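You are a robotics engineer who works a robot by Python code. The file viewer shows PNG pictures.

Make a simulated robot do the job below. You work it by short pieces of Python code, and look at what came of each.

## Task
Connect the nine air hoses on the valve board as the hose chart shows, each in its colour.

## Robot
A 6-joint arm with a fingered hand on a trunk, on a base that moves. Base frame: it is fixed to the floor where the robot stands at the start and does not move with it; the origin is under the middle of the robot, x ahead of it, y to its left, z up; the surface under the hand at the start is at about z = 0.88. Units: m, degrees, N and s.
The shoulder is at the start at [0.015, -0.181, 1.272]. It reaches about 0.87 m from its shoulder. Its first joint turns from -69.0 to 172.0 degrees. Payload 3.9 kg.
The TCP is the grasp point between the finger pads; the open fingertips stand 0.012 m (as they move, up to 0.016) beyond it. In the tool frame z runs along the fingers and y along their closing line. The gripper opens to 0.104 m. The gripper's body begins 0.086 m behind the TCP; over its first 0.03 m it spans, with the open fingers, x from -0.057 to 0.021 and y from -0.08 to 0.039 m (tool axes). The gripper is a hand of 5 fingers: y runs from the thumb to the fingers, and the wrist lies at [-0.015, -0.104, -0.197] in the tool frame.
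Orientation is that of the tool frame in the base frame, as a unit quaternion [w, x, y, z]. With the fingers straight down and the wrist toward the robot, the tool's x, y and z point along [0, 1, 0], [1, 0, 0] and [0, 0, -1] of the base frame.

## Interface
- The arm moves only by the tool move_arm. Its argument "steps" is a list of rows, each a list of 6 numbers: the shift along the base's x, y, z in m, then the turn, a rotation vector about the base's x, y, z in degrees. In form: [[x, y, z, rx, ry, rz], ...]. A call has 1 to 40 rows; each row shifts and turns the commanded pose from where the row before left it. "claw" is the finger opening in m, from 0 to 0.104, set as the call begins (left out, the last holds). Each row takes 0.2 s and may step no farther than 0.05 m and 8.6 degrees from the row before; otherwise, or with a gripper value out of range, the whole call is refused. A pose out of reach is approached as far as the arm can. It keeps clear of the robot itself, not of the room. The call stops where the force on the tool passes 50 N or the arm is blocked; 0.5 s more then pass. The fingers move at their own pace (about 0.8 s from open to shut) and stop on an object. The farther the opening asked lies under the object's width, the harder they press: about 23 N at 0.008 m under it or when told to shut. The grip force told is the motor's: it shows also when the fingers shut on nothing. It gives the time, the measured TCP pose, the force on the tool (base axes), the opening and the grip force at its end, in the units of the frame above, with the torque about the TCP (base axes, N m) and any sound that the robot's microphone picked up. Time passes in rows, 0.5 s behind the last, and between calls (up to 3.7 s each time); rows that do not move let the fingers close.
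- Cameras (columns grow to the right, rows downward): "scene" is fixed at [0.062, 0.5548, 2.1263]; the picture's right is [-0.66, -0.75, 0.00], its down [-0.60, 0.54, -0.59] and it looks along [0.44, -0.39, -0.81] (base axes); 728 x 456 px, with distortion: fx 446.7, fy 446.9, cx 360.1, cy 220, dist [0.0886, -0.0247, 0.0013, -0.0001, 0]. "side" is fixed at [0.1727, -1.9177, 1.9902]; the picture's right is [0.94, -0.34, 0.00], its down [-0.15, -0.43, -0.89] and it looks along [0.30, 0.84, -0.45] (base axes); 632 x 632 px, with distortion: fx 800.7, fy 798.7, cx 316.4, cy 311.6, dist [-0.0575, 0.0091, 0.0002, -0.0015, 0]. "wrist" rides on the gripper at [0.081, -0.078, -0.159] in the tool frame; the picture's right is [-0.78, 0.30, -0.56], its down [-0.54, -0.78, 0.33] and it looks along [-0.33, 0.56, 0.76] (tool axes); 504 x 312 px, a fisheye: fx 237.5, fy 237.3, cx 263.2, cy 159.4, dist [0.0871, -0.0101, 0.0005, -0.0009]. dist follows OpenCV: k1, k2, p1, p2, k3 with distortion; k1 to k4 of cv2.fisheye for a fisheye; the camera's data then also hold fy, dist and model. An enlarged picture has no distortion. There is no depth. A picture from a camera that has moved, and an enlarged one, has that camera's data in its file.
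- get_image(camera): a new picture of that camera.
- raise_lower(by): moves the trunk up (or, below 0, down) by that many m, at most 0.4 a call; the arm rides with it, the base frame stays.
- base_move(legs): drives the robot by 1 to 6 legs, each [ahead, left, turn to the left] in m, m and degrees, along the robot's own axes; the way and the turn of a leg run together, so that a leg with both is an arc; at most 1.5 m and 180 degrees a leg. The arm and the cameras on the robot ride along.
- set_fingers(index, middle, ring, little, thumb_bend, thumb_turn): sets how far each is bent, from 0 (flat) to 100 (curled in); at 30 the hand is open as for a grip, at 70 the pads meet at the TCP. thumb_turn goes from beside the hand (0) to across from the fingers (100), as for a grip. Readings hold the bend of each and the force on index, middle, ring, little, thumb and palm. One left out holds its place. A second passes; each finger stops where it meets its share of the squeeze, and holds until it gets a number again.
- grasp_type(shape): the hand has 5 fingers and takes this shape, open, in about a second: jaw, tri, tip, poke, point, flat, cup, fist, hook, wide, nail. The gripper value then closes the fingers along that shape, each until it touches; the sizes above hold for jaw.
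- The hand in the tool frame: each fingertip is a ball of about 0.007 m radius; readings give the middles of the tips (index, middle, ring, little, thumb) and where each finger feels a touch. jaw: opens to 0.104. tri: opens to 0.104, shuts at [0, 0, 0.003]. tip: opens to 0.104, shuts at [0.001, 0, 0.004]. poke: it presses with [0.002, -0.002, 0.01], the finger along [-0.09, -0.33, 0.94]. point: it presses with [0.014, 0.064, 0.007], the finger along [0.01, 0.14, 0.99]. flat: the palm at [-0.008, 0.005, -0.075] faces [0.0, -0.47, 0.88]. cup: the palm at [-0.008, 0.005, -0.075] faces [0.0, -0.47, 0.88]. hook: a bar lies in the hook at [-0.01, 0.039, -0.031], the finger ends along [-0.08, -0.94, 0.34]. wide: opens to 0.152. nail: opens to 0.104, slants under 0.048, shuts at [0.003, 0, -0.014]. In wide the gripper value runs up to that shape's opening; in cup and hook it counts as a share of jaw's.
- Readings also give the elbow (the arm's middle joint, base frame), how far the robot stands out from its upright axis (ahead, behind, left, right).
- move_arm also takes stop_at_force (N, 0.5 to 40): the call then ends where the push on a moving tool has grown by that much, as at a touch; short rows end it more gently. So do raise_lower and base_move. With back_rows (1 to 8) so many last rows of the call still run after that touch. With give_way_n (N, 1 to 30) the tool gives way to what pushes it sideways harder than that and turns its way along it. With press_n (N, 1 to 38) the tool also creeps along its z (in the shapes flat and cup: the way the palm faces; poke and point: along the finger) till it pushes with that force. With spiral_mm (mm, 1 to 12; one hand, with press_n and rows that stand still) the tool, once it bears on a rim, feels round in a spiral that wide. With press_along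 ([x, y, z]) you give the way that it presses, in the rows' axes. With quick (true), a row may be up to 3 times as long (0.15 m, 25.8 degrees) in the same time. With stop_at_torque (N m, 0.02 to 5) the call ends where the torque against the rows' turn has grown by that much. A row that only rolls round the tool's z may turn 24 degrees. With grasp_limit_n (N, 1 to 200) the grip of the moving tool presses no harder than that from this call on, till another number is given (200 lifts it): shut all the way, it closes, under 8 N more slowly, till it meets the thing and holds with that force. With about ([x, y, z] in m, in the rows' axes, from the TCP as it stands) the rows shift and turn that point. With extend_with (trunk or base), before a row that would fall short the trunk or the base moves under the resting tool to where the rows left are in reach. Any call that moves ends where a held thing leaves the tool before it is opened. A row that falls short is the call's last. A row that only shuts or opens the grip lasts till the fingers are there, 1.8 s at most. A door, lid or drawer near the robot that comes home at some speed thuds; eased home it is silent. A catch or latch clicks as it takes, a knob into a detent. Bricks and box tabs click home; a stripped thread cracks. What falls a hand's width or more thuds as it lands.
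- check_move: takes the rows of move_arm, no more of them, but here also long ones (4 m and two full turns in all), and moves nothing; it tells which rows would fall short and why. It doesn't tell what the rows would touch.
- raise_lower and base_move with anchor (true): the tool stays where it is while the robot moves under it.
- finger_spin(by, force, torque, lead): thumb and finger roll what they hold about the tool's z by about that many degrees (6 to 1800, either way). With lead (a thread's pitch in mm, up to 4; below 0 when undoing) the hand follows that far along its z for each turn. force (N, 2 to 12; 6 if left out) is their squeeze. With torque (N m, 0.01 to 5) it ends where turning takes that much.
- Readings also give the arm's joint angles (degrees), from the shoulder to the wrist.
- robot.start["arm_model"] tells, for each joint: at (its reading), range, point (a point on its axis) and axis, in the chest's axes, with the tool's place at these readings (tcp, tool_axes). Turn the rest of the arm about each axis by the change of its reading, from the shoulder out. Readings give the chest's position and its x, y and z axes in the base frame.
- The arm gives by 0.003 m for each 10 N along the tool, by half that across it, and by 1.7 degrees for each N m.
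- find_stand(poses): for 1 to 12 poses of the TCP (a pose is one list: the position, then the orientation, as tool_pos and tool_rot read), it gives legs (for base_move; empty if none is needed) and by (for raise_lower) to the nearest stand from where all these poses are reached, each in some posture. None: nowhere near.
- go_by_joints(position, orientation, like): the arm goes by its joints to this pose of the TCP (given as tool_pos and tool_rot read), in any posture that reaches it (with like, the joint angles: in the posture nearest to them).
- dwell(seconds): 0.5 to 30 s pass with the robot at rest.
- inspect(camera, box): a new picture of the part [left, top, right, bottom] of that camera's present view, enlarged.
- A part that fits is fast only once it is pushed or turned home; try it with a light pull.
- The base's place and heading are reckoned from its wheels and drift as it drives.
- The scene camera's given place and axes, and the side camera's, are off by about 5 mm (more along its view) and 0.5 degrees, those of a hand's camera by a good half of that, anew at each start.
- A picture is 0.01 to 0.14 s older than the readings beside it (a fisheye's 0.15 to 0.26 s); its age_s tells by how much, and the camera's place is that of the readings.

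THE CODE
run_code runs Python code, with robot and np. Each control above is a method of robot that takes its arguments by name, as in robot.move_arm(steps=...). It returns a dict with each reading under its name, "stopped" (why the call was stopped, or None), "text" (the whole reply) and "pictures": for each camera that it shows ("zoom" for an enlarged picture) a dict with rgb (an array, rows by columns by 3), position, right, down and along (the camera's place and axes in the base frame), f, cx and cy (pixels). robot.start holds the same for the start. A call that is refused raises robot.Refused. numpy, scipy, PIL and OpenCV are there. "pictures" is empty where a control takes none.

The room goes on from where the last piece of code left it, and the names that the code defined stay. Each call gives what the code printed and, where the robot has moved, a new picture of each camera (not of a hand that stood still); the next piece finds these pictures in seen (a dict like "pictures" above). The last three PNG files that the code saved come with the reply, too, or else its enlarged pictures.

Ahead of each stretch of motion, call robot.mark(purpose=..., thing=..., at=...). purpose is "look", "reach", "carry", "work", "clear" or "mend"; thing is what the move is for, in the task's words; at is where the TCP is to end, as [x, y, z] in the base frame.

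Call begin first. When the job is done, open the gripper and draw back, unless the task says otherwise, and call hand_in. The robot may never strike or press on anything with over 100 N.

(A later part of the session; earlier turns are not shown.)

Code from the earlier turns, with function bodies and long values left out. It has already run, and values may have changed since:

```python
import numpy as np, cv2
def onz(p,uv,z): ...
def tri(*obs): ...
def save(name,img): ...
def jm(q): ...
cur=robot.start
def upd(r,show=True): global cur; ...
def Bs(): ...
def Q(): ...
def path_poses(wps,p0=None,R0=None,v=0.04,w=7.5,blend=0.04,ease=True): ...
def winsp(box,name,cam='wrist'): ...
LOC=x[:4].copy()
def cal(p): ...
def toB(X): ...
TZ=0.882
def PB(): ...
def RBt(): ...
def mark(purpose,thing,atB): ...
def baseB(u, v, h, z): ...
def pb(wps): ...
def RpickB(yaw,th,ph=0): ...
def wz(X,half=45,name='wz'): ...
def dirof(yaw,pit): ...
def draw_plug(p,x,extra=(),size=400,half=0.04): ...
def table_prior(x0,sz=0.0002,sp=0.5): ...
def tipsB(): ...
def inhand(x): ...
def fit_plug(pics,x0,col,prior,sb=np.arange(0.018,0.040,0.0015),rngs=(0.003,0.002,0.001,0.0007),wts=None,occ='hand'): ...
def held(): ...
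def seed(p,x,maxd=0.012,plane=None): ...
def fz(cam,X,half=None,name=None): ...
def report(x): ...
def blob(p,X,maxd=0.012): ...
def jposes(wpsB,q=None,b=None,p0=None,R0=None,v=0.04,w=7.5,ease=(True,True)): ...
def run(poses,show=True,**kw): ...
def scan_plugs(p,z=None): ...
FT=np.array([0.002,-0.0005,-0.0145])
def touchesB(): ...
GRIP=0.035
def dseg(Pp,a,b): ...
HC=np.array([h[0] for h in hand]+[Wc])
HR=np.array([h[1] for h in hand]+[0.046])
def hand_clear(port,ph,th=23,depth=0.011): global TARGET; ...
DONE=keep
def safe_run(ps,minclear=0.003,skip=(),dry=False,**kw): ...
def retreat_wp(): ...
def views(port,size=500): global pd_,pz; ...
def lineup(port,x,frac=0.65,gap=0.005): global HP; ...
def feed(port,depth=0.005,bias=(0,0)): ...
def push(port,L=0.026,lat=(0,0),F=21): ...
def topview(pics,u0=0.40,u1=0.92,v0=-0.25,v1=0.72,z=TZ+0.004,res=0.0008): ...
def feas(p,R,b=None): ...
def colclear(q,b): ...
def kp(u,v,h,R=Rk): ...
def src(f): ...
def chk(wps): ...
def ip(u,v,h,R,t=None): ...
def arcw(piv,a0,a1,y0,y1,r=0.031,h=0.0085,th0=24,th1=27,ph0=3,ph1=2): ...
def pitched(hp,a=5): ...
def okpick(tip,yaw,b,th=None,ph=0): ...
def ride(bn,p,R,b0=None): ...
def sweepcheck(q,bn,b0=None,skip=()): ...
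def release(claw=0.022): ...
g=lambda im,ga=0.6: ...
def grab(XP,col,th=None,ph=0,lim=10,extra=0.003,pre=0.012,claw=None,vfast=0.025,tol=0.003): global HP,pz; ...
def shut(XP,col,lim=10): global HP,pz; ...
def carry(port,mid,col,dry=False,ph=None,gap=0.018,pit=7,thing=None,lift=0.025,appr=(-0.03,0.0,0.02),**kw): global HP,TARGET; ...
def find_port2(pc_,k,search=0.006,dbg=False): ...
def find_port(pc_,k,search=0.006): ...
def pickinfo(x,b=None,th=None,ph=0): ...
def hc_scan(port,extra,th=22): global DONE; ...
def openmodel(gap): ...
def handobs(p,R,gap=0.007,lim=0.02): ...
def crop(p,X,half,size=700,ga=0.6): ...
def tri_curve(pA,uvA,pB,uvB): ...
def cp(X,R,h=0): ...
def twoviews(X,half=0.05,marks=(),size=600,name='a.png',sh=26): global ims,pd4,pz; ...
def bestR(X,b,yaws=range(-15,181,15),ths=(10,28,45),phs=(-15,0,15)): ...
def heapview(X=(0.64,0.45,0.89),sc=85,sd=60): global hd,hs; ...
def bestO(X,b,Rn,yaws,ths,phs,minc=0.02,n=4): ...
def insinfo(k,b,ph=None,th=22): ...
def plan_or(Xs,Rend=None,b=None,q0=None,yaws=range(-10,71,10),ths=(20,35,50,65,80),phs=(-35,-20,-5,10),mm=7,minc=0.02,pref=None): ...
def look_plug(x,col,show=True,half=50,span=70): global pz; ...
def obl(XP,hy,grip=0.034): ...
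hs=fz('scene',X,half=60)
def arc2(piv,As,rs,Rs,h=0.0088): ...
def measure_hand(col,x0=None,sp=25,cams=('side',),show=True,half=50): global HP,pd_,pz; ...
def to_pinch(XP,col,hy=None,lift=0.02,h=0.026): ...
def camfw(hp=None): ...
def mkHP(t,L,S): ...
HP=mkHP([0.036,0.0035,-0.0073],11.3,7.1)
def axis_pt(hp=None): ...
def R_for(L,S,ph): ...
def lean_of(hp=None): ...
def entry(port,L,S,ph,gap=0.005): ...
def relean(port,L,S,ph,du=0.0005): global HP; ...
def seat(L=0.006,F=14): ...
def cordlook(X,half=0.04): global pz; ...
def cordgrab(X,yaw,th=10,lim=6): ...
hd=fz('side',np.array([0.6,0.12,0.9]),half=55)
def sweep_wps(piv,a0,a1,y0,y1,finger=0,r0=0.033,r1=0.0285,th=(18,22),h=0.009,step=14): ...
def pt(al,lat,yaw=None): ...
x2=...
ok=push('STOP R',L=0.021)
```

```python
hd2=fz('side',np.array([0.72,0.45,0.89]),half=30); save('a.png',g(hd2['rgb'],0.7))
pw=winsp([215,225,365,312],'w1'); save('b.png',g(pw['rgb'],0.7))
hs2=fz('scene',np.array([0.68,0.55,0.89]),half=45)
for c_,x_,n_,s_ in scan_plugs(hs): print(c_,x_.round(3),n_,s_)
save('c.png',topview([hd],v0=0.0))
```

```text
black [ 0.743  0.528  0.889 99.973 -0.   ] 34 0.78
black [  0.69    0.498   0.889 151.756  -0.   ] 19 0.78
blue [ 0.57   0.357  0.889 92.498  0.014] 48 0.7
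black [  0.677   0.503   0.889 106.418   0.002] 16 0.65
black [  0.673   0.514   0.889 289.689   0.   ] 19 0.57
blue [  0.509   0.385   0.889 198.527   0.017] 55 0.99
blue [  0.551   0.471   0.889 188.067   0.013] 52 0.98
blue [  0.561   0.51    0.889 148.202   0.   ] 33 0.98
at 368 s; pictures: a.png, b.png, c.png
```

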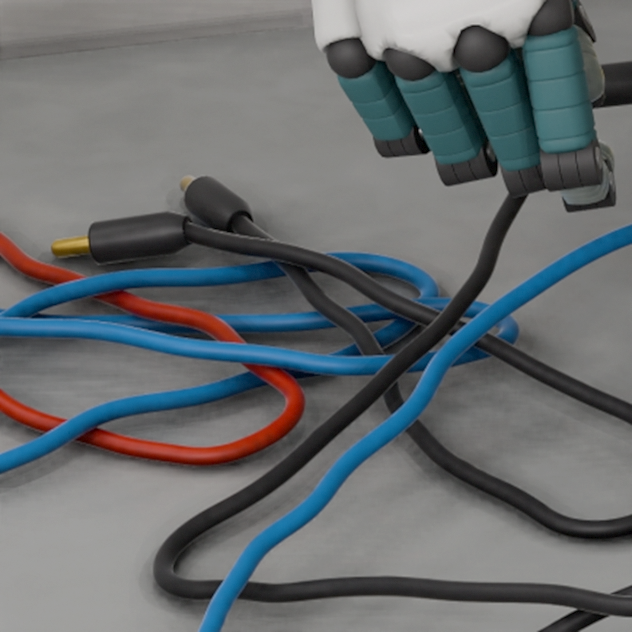

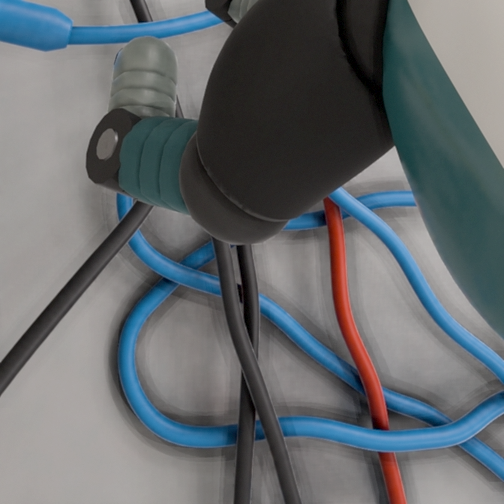

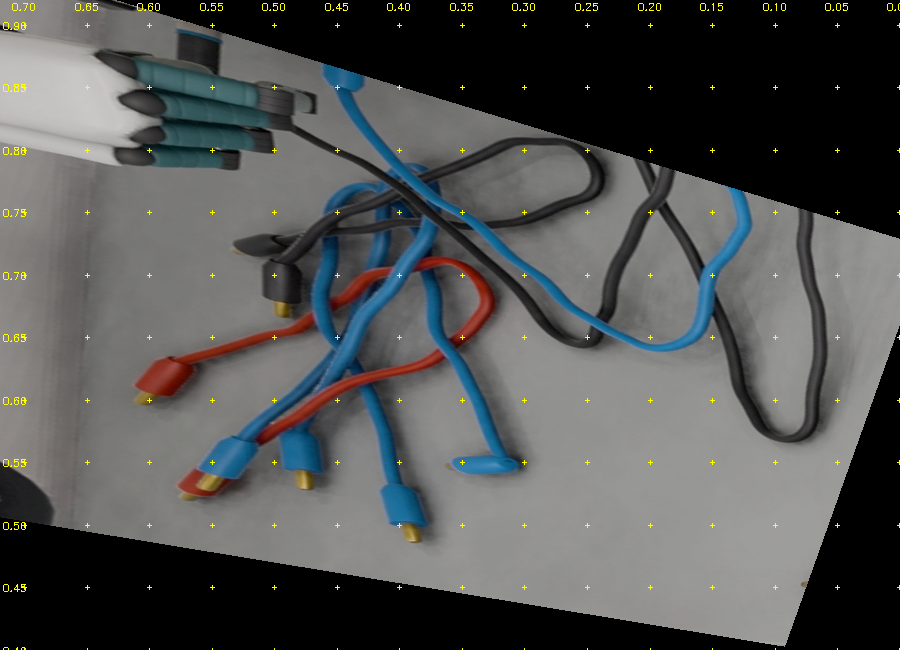

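```python
for c_,x_,n_,s_ in scan_plugs(cal(hs)): print(c_,x_.round(3),n_,s_)
save('c.png',topview([cal(hd)],v0=0.0)); save('b.png',topview([cal(hs)],v0=0.0))
print(Bs(), toB([Bs()[0],Bs()[1],0]), LOC)
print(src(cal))
```

```text
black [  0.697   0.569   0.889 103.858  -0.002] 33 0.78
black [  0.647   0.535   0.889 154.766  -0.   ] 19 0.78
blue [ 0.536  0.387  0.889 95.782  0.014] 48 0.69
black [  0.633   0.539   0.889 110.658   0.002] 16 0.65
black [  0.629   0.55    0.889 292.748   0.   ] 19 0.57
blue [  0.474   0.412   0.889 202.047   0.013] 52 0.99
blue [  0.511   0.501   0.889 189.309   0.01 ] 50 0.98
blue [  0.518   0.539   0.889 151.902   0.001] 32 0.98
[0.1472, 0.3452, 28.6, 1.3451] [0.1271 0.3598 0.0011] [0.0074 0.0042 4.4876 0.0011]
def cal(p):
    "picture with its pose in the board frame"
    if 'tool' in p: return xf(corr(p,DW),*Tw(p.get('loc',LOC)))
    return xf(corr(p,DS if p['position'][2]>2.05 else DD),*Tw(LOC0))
at 368 s; pictures: c.png, b.png
```

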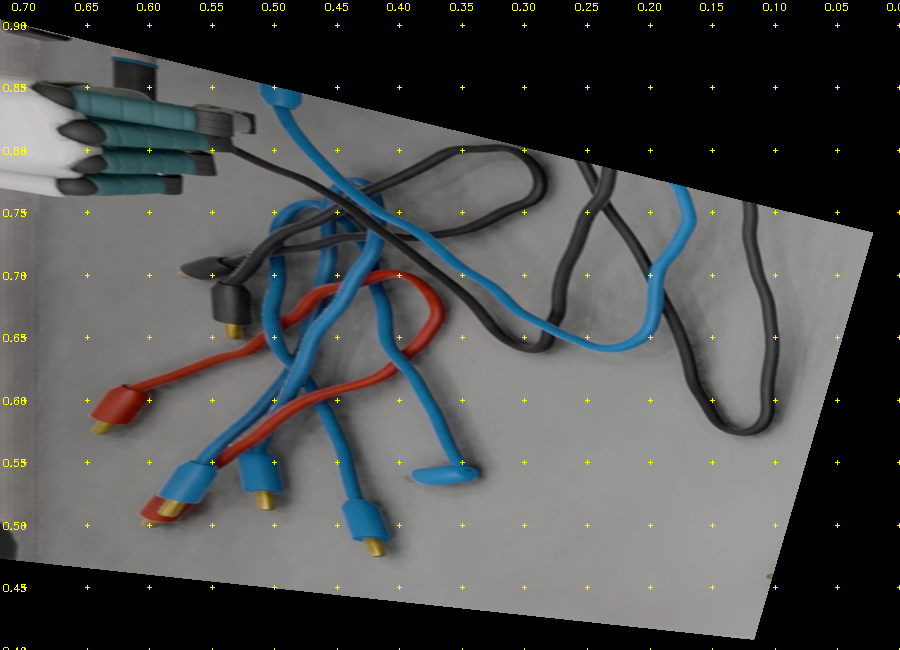

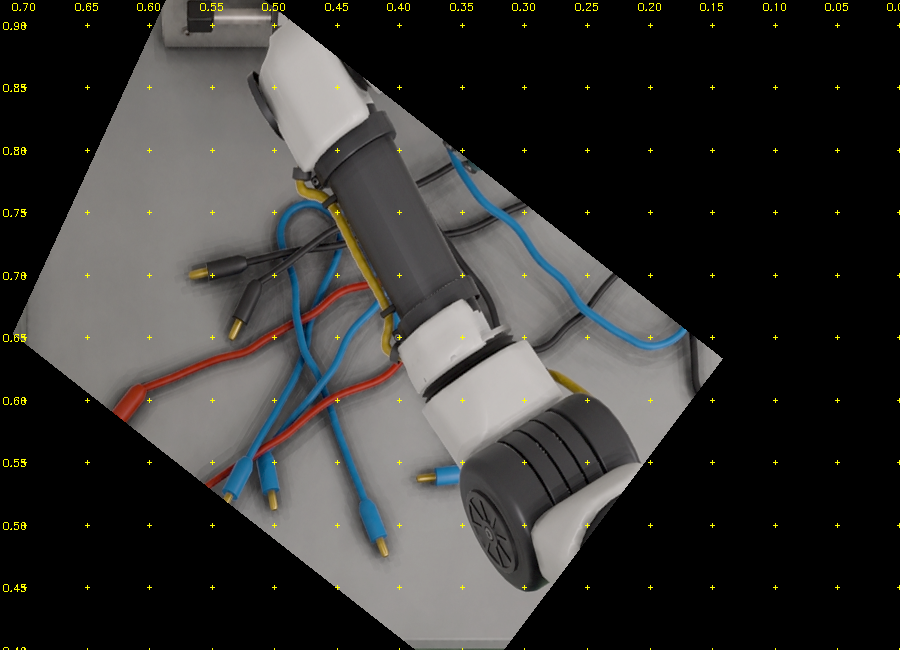

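```python
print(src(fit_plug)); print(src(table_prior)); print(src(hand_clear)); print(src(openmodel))
T=(np.array(cur['finger tips']) if 'finger tips' in cur else None); print([k for k in cur.keys()])
print(T)
hsK=fz('scene',np.array([0.68,0.535,0.89]),half=30); hdK=fz('side',np.array([0.68,0.535,0.89]),half=25)
def free_prior(x0): return lambda x: np.r_[(x[:3]-x0[:3])/0.02,(x[3:]-x0[3:])/60]
for x0 in (np.array([0.652,0.535,0.889,155,-8.]),np.array([0.697,0.569,0.889,104,0.])):
    c0=x0[:3]-0.0075*dirof(*x0[3:]); bl=[(cal(p_),blob(cal(p_),c0,0.012)) for p_ in (hsK,hdK)]
    print([b_[1] for b_ in bl])
    try:
        X,e=tri(*[(p_,b_[0]) for p_,b_ in bl]); print(X.round(4),e)
    except Exception as ex: print(ex)
save('a.png',g(hsK['rgb'],0.6)); save('b.png',g(hdK['rgb'],0.6))
```

```text
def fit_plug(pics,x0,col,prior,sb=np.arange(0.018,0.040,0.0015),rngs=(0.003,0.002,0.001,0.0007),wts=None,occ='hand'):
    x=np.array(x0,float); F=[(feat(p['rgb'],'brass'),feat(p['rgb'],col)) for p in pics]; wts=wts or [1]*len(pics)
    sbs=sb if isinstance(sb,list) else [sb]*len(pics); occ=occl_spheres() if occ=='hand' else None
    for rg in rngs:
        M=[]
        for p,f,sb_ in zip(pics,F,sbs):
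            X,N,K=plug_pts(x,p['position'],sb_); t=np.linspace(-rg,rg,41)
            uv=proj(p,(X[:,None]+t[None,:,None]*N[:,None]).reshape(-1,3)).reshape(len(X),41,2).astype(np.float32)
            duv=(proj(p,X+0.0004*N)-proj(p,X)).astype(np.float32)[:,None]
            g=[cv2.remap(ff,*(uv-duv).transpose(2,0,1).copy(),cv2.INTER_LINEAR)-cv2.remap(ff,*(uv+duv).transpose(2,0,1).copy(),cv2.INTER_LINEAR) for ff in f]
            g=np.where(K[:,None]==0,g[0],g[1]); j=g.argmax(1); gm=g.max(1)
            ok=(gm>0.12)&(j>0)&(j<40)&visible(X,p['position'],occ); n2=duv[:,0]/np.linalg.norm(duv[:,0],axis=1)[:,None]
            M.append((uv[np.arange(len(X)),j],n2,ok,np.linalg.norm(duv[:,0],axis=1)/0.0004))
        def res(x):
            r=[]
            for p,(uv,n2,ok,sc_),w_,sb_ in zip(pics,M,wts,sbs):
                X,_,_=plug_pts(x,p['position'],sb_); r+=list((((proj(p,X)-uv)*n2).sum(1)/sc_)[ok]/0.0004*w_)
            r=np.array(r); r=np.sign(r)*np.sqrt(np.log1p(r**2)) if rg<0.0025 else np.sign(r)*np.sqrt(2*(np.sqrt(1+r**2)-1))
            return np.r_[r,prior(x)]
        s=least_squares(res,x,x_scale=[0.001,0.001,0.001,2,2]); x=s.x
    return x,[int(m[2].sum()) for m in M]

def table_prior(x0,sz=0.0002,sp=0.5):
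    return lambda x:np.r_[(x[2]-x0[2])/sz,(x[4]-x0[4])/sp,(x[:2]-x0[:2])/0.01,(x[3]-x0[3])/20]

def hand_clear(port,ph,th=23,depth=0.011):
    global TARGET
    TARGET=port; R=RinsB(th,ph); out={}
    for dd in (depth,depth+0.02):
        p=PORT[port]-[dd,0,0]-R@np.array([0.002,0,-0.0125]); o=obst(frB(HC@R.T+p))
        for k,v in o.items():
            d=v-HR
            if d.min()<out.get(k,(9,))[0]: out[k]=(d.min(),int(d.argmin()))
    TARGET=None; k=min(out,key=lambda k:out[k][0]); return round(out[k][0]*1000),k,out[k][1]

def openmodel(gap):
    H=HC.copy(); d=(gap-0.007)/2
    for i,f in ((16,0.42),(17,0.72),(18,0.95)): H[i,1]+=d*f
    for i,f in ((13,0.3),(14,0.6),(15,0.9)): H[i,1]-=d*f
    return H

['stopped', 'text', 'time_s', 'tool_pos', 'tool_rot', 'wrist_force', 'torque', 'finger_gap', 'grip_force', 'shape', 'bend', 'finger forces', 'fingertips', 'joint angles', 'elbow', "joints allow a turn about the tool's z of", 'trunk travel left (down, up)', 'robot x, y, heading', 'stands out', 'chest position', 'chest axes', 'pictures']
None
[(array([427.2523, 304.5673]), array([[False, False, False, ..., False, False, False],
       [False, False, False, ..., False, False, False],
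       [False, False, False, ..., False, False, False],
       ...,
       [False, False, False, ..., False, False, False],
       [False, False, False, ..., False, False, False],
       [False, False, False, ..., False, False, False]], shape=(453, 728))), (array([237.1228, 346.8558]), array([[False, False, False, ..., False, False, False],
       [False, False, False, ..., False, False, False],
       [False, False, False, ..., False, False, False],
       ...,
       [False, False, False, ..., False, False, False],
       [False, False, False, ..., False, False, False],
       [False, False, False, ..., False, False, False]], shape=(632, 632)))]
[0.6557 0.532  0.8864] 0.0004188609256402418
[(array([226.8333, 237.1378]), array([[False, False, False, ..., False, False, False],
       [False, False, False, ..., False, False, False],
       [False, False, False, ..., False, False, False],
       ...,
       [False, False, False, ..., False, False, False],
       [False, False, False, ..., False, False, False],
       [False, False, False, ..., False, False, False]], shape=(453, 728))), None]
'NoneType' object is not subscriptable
at 368 s; pictures: a.png, b.png
```

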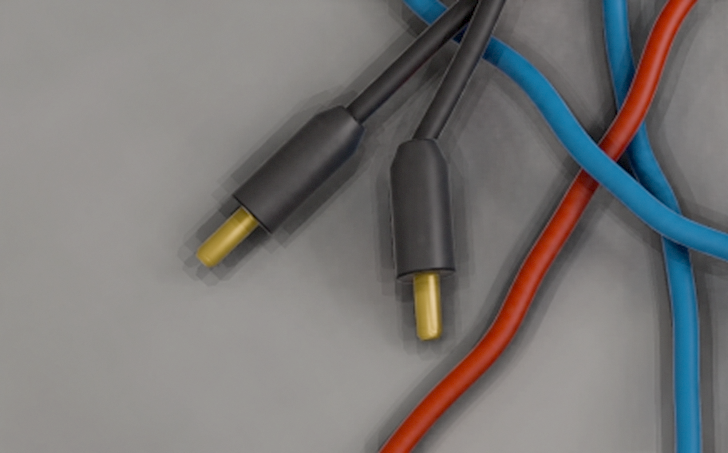

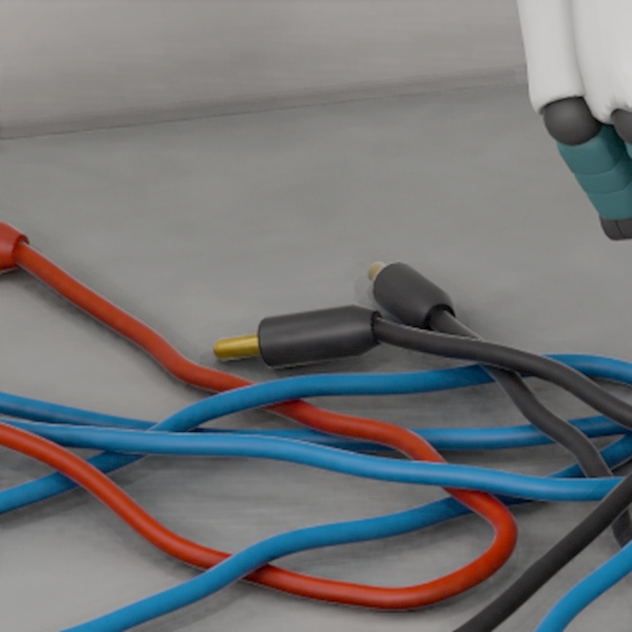

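```python
def fit3(x0,col,pics,sz=0.003,sp=15):
    x,n=fit_plug([cal(p_) for p_ in pics],np.array(x0,float),col,table_prior(np.array(x0,float),sz,sp),occ=None); return x,n
K1,n1=fit3([0.649,0.535,0.885,155,-12.],'black',[hsK,hdK]); print(K1.round(4),n1)
K2,n2=fit3([0.697,0.569,0.889,104,0.],'black',[hsK,hdK]); print(K2.round(4),n2)
save('a.png',np.hstack([draw_plug(cal(p_),K1,size=400,half=0.04) for p_ in (hsK,hdK)]+[draw_plug(cal(p_),K2,size=400,half=0.04) for p_ in (hsK,hdK)]))
print(np.array(cur['fingertips']).round(4)); print(np.c_[HC,HR].round(3)); print(FT,GRIP)
for st in [(0.127,0.36,33),(0.11,0.355,43),(0.11,0.355,53),(0.12,0.37,60),(0.13,0.38,50)]:
    b=baseB(*st,1.346)
    print(st,[ (hy,okpick(obl(K1,hy,0.036)[:3],hy,b)) for hy in (130,145,155,165)],okpick(K2[:3],104,b),insinfo('2B',b),insinfo('GATE L',b))
```

```text
[  0.6495   0.5355   0.8846 153.0132 -12.573 ] [46, 41]
[  0.6994   0.5688   0.8858  96.2528 -11.3899] [42, 24]
[[ 0.0017  0.0189 -0.0135]
 [-0.009  -0.0042 -0.0469]
 [-0.025  -0.0074 -0.0566]
 [-0.0363 -0.0081 -0.0624]
 [ 0.0019 -0.0192 -0.015 ]]
[[-0.015 -0.068 -0.149  0.036]
 [-0.015 -0.058 -0.135  0.033]
 [-0.015 -0.046 -0.119  0.026]
 [ 0.008 -0.03  -0.112  0.017]
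 [ 0.008 -0.005 -0.1    0.017]
 [ 0.008  0.022 -0.084  0.017]
 [-0.017 -0.03  -0.112  0.017]
 [-0.017 -0.005 -0.1    0.017]
 [-0.017  0.022 -0.084  0.017]
 [-0.042 -0.03  -0.112  0.017]
 [-0.042 -0.005 -0.1    0.017]
 [-0.042  0.022 -0.084  0.017]
 [ 0.    -0.035 -0.077  0.018]
 [ 0.    -0.038 -0.055  0.013]
 [ 0.001 -0.037 -0.038  0.01 ]
 [ 0.002 -0.034 -0.022  0.01 ]
 [ 0.008  0.038 -0.058  0.01 ]
 [ 0.006  0.038 -0.04   0.01 ]
 [ 0.005  0.025 -0.023  0.008]
 [-0.01   0.033 -0.06   0.01 ]
 [-0.01   0.03  -0.036  0.01 ]
 [-0.01   0.01  -0.03   0.01 ]
 [-0.028  0.03  -0.06   0.01 ]
 [-0.028  0.027 -0.04   0.01 ]
 [-0.027  0.008 -0.036  0.01 ]
 [-0.046  0.025 -0.065  0.01 ]
 [-0.044  0.02  -0.048  0.01 ]
 [-0.04   0.003 -0.045  0.01 ]
 [ 0.085 -0.085 -0.168  0.021]
 [-0.015 -0.104 -0.197  0.046]]
[ 0.002  -0.0005 -0.0145] 0.035
(0.127, 0.36, 33) [(130, (30, 2, 80)), (145, (32, 27, 71)), (155, (33, 43, 62)), (165, (32, 65, 50))] (22, -43, 80) [(51, 29), (72, 20)] [(27, 19), (55, 12)]
(0.11, 0.355, 43) [(130, (43, 56, 85)), (145, (45, 69, 76)), (155, (41, 76, 68)), (165, (35, 85, 57))] (34, 16, 84) [(56, 25), (77, 15)] [(39, 19), (62, 7)]
(0.11, 0.355, 53) [(130, (52, 113, 92)), (145, (58, 124, 84)), (155, (50, 126, 77)), (165, (41, 124, 69))] (47, 70, 91) [(69, 19), (88, 11)] [(55, 10), (75, 0)]
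(0.12, 0.37, 60) [(130, (45, 169, 99)), (145, (52, 181, 92)), (155, (58, 179, 86)), (165, (53, 172, 79))] (46, 119, 98) [(82, 17), None] [(72, 3), None]
(0.13, 0.38, 50) [(130, (48, 108, 96)), (145, (55, 120, 89)), (155, (49, 121, 83)), (165, (40, 119, 76))] (45, 62, 95) [(74, 18), (92, 11)] [(64, 7), None]
at 368 s; pictures: a.png
```

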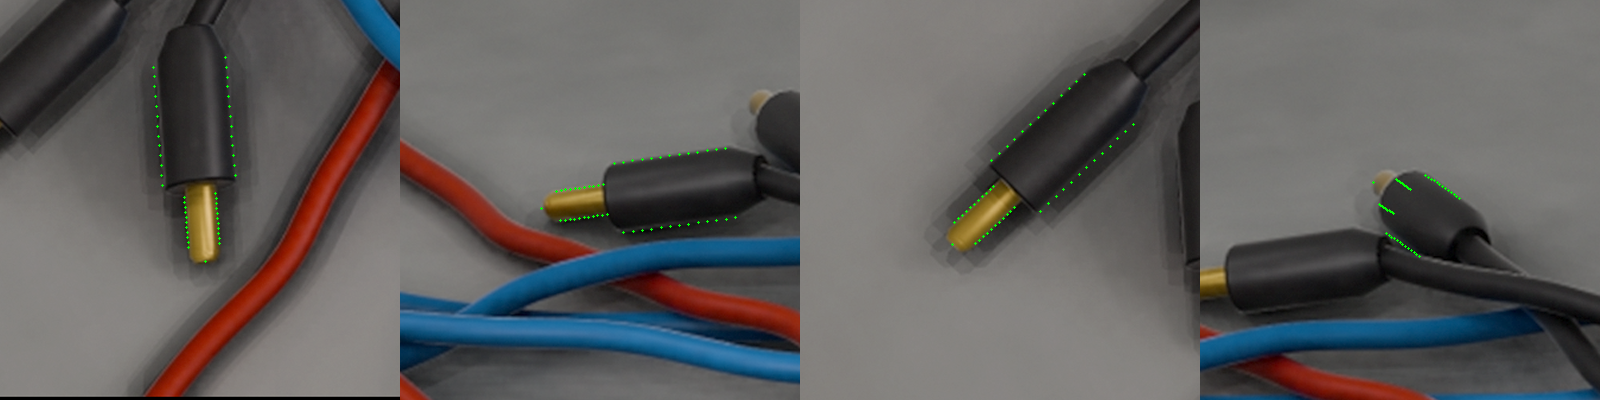

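```python
A_,B_=cal(hsK),cal(hdK)
Cc=tri_curve(A_,[(420,5),(490,50),(540,95),(575,135),(610,172),(660,215),(720,242)],B_,[(625,375),(560,365),(480,376),(400,384),(320,386),(250,398),(200,412),(160,435),(100,465),(20,497)])
Rc=tri_curve(A_,[(680,5),(650,70),(625,130),(570,210),(530,280),(490,350),(430,400)],B_,[(500,510),(440,460),(400,432),(330,420),(270,400),(200,375),(150,340),(80,290),(30,255)])
print(Cc.round(4)); print(Rc.round(4))
K2[:]=[0.697,0.569,0.889,103,0]
def polyd(Pts,poly,r):
    return np.min([dseg(Pts,a[:3],b[:3]) for a,b in zip(poly,poly[1:])],0)-r
def finger_pts(gap):
    H=openmodel(gap); d=(gap-0.007)/2
    ti=np.array([0.002,0.0105+d*1.0,-0.0135]); tt=np.array([0.002,-0.0105-d,-0.015])
    idx=[ti,(ti+H[18])/2,H[18],H[17]]; th_=[tt,(tt+H[15])/2,H[15],H[14]]
    return np.array(idx+th_+[H[21],H[24],H[27],H[20]]),np.array([.007,.0075,.008,.01,.007,.0085,.01,.01,.01,.01,.01,.01])
def tryK(hy,th,ph,gap,dz=0,grip=0.035,lat=0):
    G=K1[:3]-grip*dirof(K1[3],K1[4])+[0,0,dz]+lat*dirof(hy+90,0); R=RpickB(hy,th,ph); p=G-R@FT
    H,r=finger_pts(gap); W=H@R.T+p
    k2=dseg(W,K2[:3]-0.015*dirof(103,0),K2[:3]-0.045*dirof(103,0))-0.007-r
    return [round(float(v.min())*1000,1) for v in (k2,polyd(W,Cc,0.003)-r,polyd(W,Rc,0.003)-r,W[:,2]-r-TZ)]
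for hy in (153,163,170):
    for ph in (0,5,10):
        print(hy,ph,[tryK(hy,16,ph,gp) for gp in (0.019,0.023)])
```

```text
[[0.7256 0.4959 0.8866 0.0001]
 [0.7031 0.4884 0.8894 0.    ]
 [0.6837 0.4848 0.8922 0.    ]
 [0.6684 0.4835 0.8943 0.    ]
 [0.6547 0.4816 0.8946 0.    ]
 [0.6381 0.4777 0.894  0.    ]
 [0.6244 0.4698 0.892  0.    ]]
[[0.6813 0.4467 0.8965 0.    ]
 [0.6726 0.4608 0.8931 0.    ]
 [0.6633 0.4732 0.8919 0.    ]
 [0.6552 0.4937 0.8885 0.    ]
 [0.6466 0.5098 0.8865 0.    ]
 [0.6353 0.5259 0.8901 0.    ]
 [0.6359 0.5429 0.8842 0.    ]]
153 0 [[-0.4, -7.8, -2.8, 2.3], [-1.1, -8.0, -3.5, 2.3]]
153 5 [[-2.9, -4.3, 0.5, 0.8], [-3.7, -4.4, 0.0, 0.6]]
153 10 [[-5.1, -0.9, 3.9, -0.7], [-6.2, -0.9, 3.6, -1.0]]
163 0 [[0.2, -7.5, 0.0, 2.3], [0.2, -6.9, -1.0, 2.3]]
163 5 [[-0.9, -4.3, 2.7, 0.8], [-0.9, -3.9, 2.0, 0.6]]
163 10 [[-2.0, -1.0, 5.8, -0.7], [-2.2, -0.7, 5.2, -1.0]]
170 0 [[0.3, -6.4, 3.1, 2.3], [0.3, -5.6, 2.0, 2.3]]
170 5 [[-0.7, -3.5, 5.4, 0.8], [-0.7, -2.9, 4.5, 0.6]]
170 10 [[-1.9, -0.4, 8.0, -0.7], [-1.9, -0.4, 7.4, -1.0]]
at 368 s; pictures: none, as the robot has not moved
```

```python
def gpose(x,hy,th,ph,grip=0.035,dz=0.0,lat=0.0):
    G=x[:3]-grip*dirof(x[3],x[4])+[0,0,dz]+lat*dirof(hy+90,0); R=RpickB(hy,th,ph); return G-R@FT,R
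pK,RK=gpose(K1,160,16,8,dz=0.0015)
w=[(np.array([0.745,0.41,1.0]),RpickB(45,22,12)),(np.array([0.69,0.50,0.98]),RpickB(125,18,8)),(pK+[0,0,0.028],RK)]
ps=jposes(w); mark('reach','black hose plug for 2B',pK)
safe_run(ps,claw=0.021)
pz=wz(K1[:3]-0.025*dirof(K1[3],0),half=55); 
xk,n=fit_plug([cal(pz)],K1,'black',table_prior(K1,0.0003,3)); print(xk.round(4),n,K1.round(4))
save('o1.png',draw_plug(cal(pz),xk,size=600,half=0.06))
```

```text
sim 24 rows ok True margin 13 maxstep 8 q [ 34.   4.   0.  72.  32. -89. -29.] {'board': (0.055, 0, 28), 'chart': (0.052, 0, 28), 'ports': (0.056, 0, 12), 'table': (0.037, 23, 18), 'plugs': (0.048, 0, 18)}
    (0.78,0.39,0.98) (0.75,0.40,1.00) (0.74,0.42,0.99) (0.72,0.44,0.98) (0.71,0.47,0.98) (0.69,0.50,0.98) (0.69,0.51,0.96) (0.68,0.52,0.91)
t 373.3 p [0.709, 0.4621, 0.907] F [-0.5, -0.2, -0.1] T [0.0, -0.03, -0.05] gap 0.0221 grip 0.0 q [33.9, 3.6, 0.0, 70.6, 31.7, -88.2, -28.9] | stop: None ["joints allow a turn about the tool's z of: [130.0, -30.0]"]
[  0.6508   0.5353   0.8846 151.8671 -11.8159] [42] [  0.6495   0.5355   0.8846 153.0132 -12.573 ]
at 373 s; pictures: scene, wrist, side, o1.png
```

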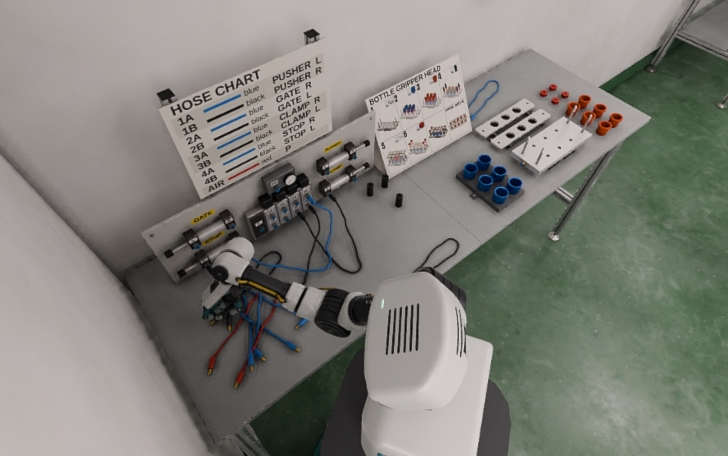

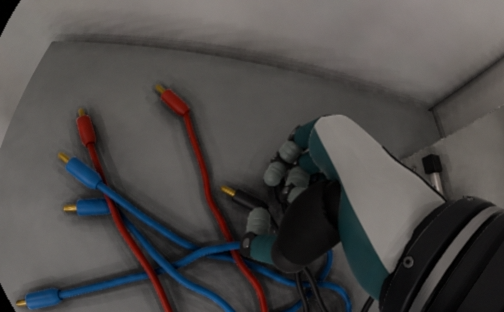

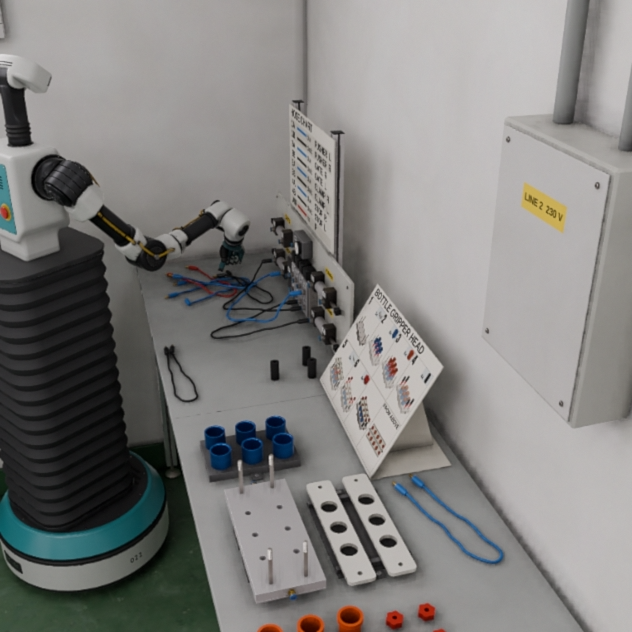

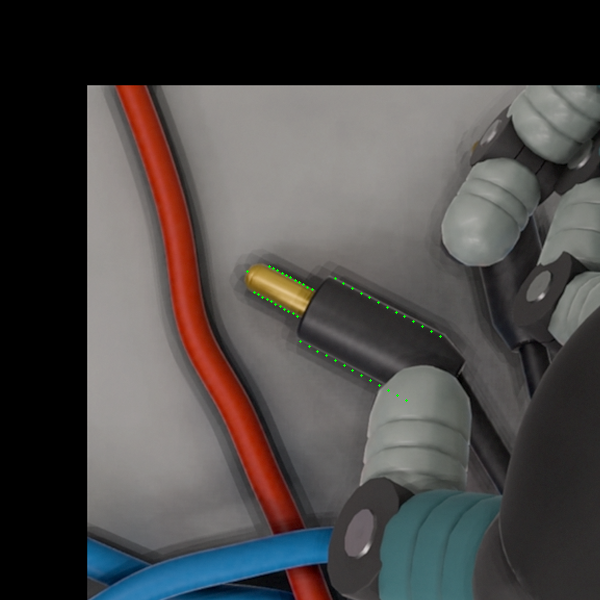

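```python
def grab2(x,col,hy,th,ph,grip=0.035,dz=0.0,lat=0.0,extra=0.002,tol=0.003,press=None,lim=10):
    global HP,pz
    p,R=gpose(x,hy,th,ph,grip,dz,lat)
    a=path_poses(pb([(p+[0,0,0.011],R)]),v=0.025,w=6,ease=False)
    b=path_poses(pb([(p-[0,0,extra],R)]),p0=a[-1][0],R0=a[-1][1],v=0.005,ease=False)
    run(a+b,stop_at_force=2.5)
    print('  down: err',((PB()-p)*1000).round(1),'tips z',tipsB()[[0,4],2],touchesB())
    if PB()[2]-p[2]>tol: print('too high, not closed'); return False
    kw={} if press is None else dict(press_n=press,press_along=[0,0,-1])
    upd(robot.move_arm(steps=[[0]*6]*3,claw=0.0,grasp_limit_n=lim,**kw))
    print('  closed',touchesB(),cur['finger forces'])
    pz=wz(x[:3]-0.022*dirof(x[3],0)); x0,ok=seed(cal(pz),x,plane=[0,0,1]); xp,n=fit_plug([cal(pz)],x0,col,table_prior(x0,0.001,6)); report(xp); HP=inhand(xp)
    save('o1.png',draw_plug(cal(pz),xp,size=500,half=0.04)); return True
K1=xk.copy(); grab2(K1,'black',160,16,8,grip=0.035,dz=0.001,extra=0.0015)
```

```text
t 375.4 p [0.7088, 0.4583, 0.8799] F [0.4, 0.3, 1.6] T [0.02, -0.04, 0.0] gap 0.0215 grip 0.0 q [33.9, 3.8, 0.0, 65.6, 31.9, -84.2, -31.4] | stop: stopped in row 4: the force on the tool changed by as much as was asked; the commanded pose now lies on the row's line, as far along as the tool got ['touch: [-, [-0.0144, 0.0333, -0.0237], -, -, -]', "joints allow a turn about the tool's z of: [120.0, -30.0]", "stopped in row 4: the force on the tool changed by as much as was asked; the commanded pose now lies on the row's line, as far along as the tool got"]
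  down: err [-0.4 -1.8  2.7] tips z [0.8913 0.8993] [None, array([0.7095, 0.543 , 0.8948]), None, None, None]
t 377.4 p [0.7084, 0.4581, 0.8802] F [0.0, 0.1, 1.8] T [0.03, 0.03, 0.03] gap 0.0057 grip 9.9 q [34.0, 3.8, 0.0, 65.5, 31.9, -84.3, -31.3] | stop: None ['mean force: [0.09, 0.09, 1.51]', 'touch: [[0.0006, 0.0037, -0.0077], -, -, -, [-0.0006, -0.0092, -0.0068]]', "joints allow a turn about the tool's z of: [120.0, -30.0]"]
  closed [array([0.6809, 0.5202, 0.8883]), None, None, None, array([0.6773, 0.5077, 0.8889])] [11.6, 0.0, 0.0, 0.0, 11.3, 0.1]
in hand: tip [ 0.0345 -0.0019  0.0075] lean 19.9 skew 3.8 grip@37.4 mm, axis beyond contacts 2.1 mm, lateral -1.6
at 377 s; pictures: scene, wrist, side, o1.png
```

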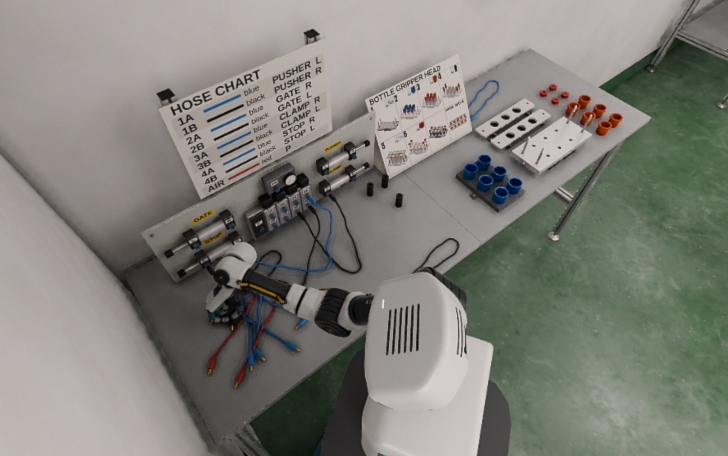

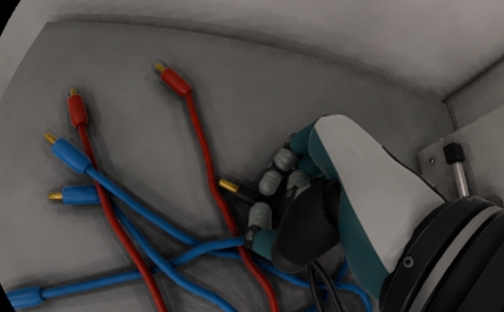

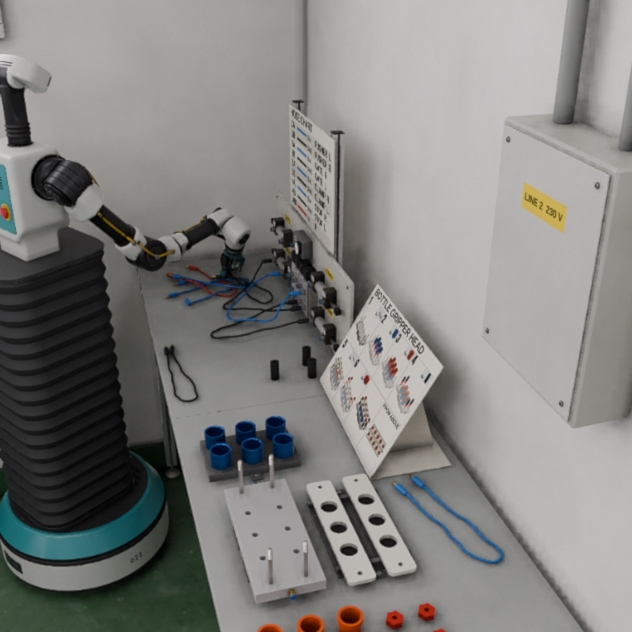

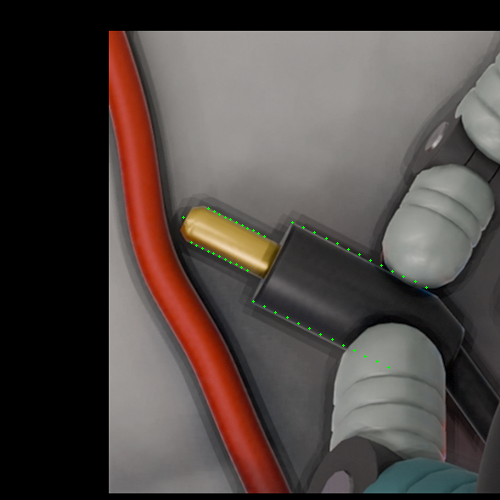

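```python
print(np.array(cur['fingertips']).round(4)); print(tipsB().round(4)); print(held().round(4))
hdK=fz('side',np.array([0.68,0.52,0.895]),half=20); save('a.png',g(hdK['rgb'],0.6))
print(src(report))
```

```text
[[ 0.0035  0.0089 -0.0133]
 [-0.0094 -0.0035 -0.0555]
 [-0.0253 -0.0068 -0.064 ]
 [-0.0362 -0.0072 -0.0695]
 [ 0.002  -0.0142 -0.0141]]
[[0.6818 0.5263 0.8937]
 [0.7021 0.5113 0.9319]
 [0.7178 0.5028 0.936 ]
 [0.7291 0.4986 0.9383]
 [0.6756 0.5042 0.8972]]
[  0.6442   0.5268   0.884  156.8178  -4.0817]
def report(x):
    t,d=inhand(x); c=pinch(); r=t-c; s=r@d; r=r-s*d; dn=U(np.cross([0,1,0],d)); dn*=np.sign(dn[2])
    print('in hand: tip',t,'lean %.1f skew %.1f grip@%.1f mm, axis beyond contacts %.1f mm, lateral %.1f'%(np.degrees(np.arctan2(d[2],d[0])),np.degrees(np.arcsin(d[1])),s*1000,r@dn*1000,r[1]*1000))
at 377 s; pictures: a.png
```

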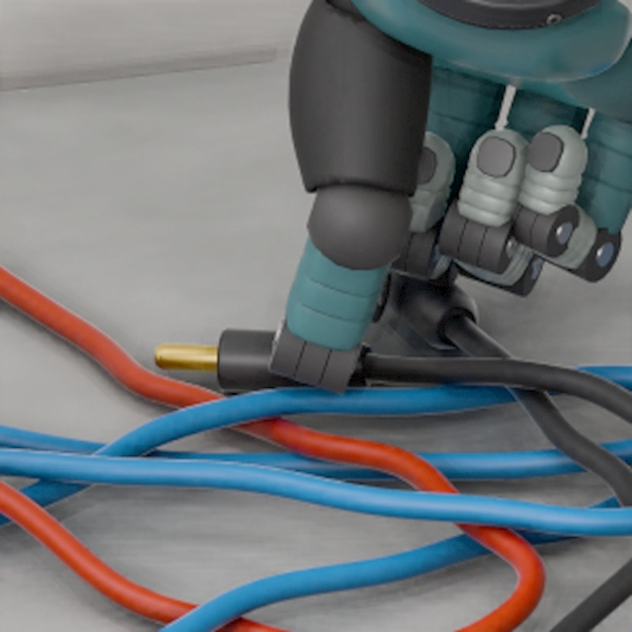

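```python
Rn=RpickB(138,24,0); G=np.array([0.682,0.617,0.889+0.0075])
w=[(PB()+[0.002,0.004,0.014],RBt()),((G+[0,-0.02,0.012])-RpickB(142,22,2)@FT,RpickB(142,22,2)),(G+[0,0,0.001]-Rn@FT,Rn)]
print(okpick(G+0.035*dirof(138,0)-[0,0,0.0075],138,Bs()))
mark('mend','black hose plug to a free spot for a deeper pinch',w[-1][0])
safe_run(path_poses(pb(w),v=0.016,w=5),skip=('table',),stop_at_force=None) if False else safe_run(path_poses(pb(w),v=0.016,w=5),skip=('table',))
pz=wz(held()[:3]-0.022*dirof(138,0),half=55); save('o1.png',g(pz['rgb'],0.7))
```

```text
(21, 15, 60)
  sim 9 rows ok True margin 19 maxstep 4 q [ 34.  -4.   0.  64.  27. -65. -10.] {'plugs': (0.049, 0, 11)}
    (0.68,0.54,0.89) (0.68,0.59,0.89) (0.68,0.62,0.88)
t 379.8 p [0.7167, 0.5618, 0.8816] F [-1.1, -0.3, 0.6] T [-0.02, 0.03, 0.0] gap 0.0057 grip 10.0 q [33.4, -4.4, 0.0, 62.5, 26.1, -64.0, -10.2] | stop: None ['touch: [[-0.0011, 0.0051, -0.0075], -, -, -, [-0.0008, -0.0091, -0.0073]]', "joints allow a turn about the tool's z of: [90.0, -40.0]"]
at 380 s; pictures: scene, wrist, side, o1.png
```

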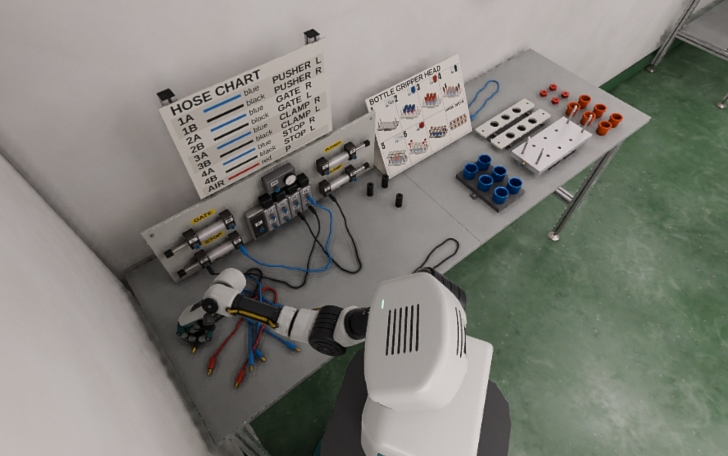

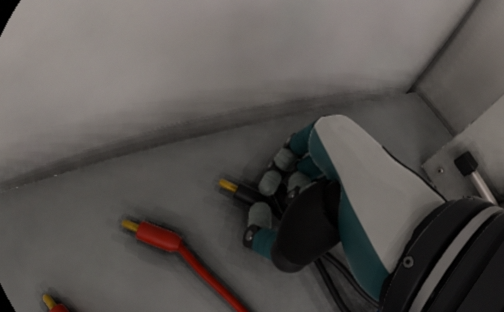

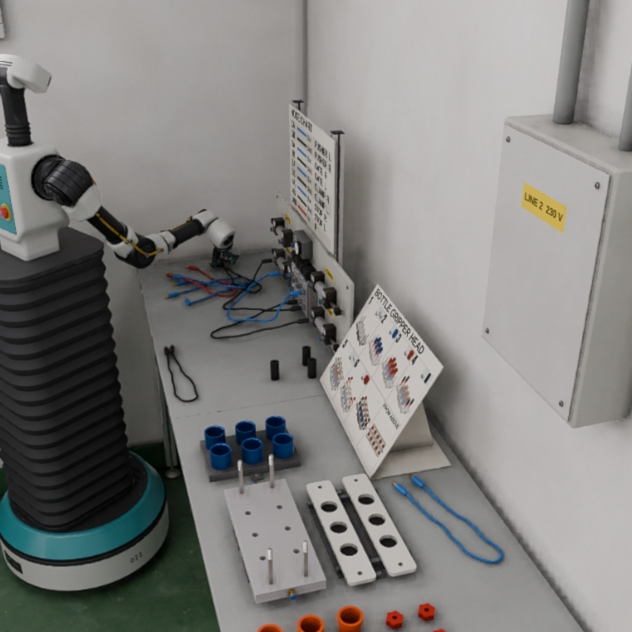

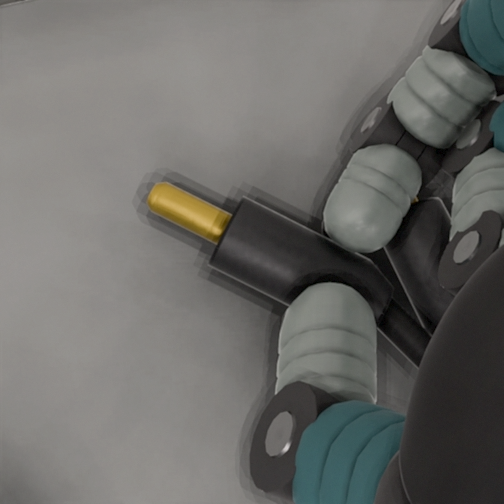

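```python
heapview(X=(0.70,0.55,0.89),sc=45,sd=35)
c=cal(pz); print(onz(c,(415,200),0.889),onz(c,(425,203),0.892),onz(c,(450,330),0.889),onz(c,(155,195),0.889),onz(c,(385,305),0.889))
```

```text
[0.7002 0.6262 0.889 ] [0.7004 0.6239 0.892 ] [0.6945 0.6005 0.889 ] [0.6535 0.6434 0.889 ] [0.6852 0.6091 0.889 ]
at 380 s; pictures: a.png, b.png
```

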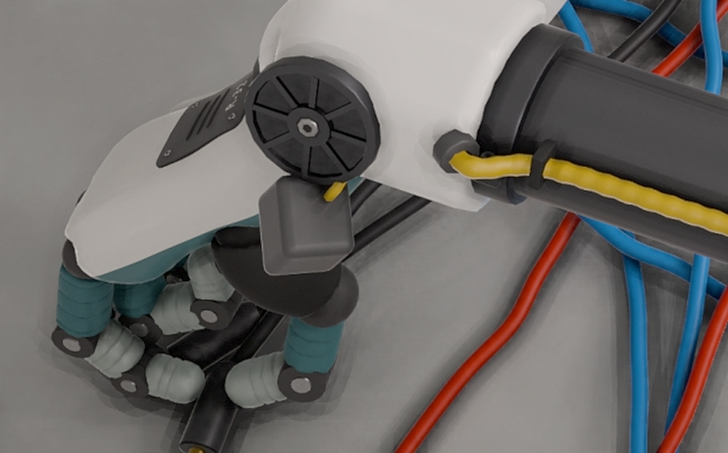

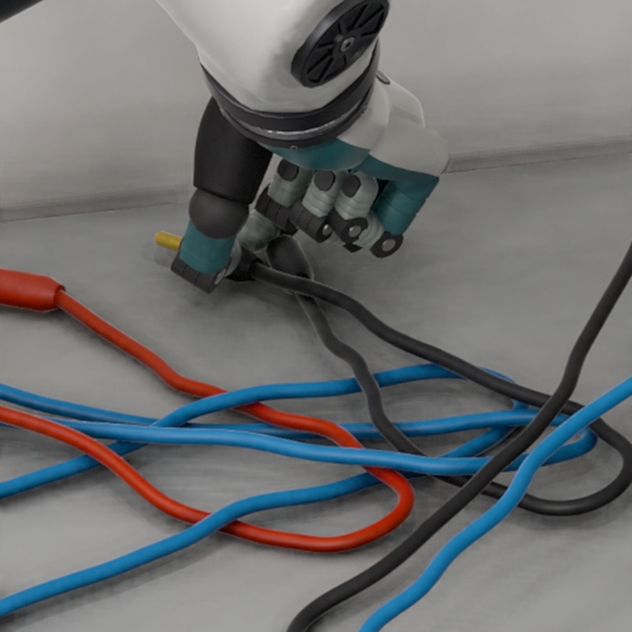

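```python
for G in ([0.77,0.61],[0.78,0.63],[0.79,0.62],[0.76,0.63]):
    for hy in (110,120,130):
        p_,R_=cp([G[0],G[1],0.889],RpickB(hy,26,0)); q=feas(p_,R_)
        print(G,hy,None if q is None else (round(jm(q)),round(colclear(q,Bs())*1000),round(q[3])),handobs(p_,R_,0.024,0.03))
```

```text
[0.77, 0.61] 110 (20, 39, 46) {'cyl': (28, 11), 'plugs': (27, 10)}
[0.77, 0.61] 120 (23, 62, 40) {'cyl': (19, 11), 'plugs': (22, 9)}
[0.77, 0.61] 130 None {'cyl': (11, 11), 'plugs': (19, 9)}
[0.78, 0.63] 110 (19, 67, 33) {'cyl': (18, 11)}
[0.78, 0.63] 120 None {'cyl': (9, 11)}
[0.78, 0.63] 130 None {'board': (27, 11), 'cyl': (2, 11), 'ports': (30, 29)}
[0.79, 0.62] 110 (21, 76, 30) {'cyl': (8, 11), 'plugs': (27, 9)}
[0.79, 0.62] 120 None {'board': (25, 11), 'cyl': (-1, 11), 'plugs': (24, 9)}
[0.79, 0.62] 130 None {'board': (17, 11), 'cyl': (-9, 11), 'ports': (20, 29), 'plugs': (27, 9)}
[0.76, 0.63] 110 (18, 39, 44) {}
[0.76, 0.63] 120 (20, 61, 38) {'cyl': (29, 11)}
[0.76, 0.63] 130 None {'cyl': (21, 11)}
at 380 s; pictures: none, as the robot has not moved
```

```python
Rn=RpickB(112,24,0); G=np.array([0.768,0.615,0.889+0.0075])
R1=RpickB(128,24,0); R2=RpickB(116,24,0)
w=[(PB()+[0,0,0.022],RBt()),cp(np.array([0.715,0.615,0.937]),R1),cp(np.array([0.76,0.615,0.925]),R2),cp(G+[0,0,0.001],Rn)]
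mark('mend','black hose plug to a free spot for a deeper pinch',w[-1][0])
safe_run(path_poses(pb(w),v=0.018,w=5),skip=('table',))
pz=wz(held()[:3]-0.022*dirof(112,0),half=70); save('o1.png',g(pz['rgb'],0.7)); heapview(X=(0.72,0.55,0.89),sc=45,sd=35)
```

```text
sim 9 rows ok True margin 19 maxstep 5 q [ 42.  -4.   0.  47.  11. -46.  16.] {'board': (0.055, 8, 11), 'cyl': (0.029, 8, 11), 'ports': (0.051, 8, 11), 'plugs': (0.036, 8, 10)}
    (0.70,0.62,0.91) (0.74,0.62,0.91) (0.77,0.62,0.88)
t 382.2 p [0.8062, 0.5537, 0.8799] F [0.6, -0.7, 0.4] T [0.0, 0.0, -0.01] gap 0.0057 grip 10.2 q [42.4, -4.1, 0.0, 43.9, 10.9, -45.1, 15.4] | stop: None ['touch: [[-0.0018, 0.0041, -0.007], -, -, -, [-0.0004, -0.0092, -0.0074]]', "joints allow a turn about the tool's z of: [40.0, -30.0]"]
at 382 s; pictures: scene, wrist, side, o1.png, a.png, b.png
```

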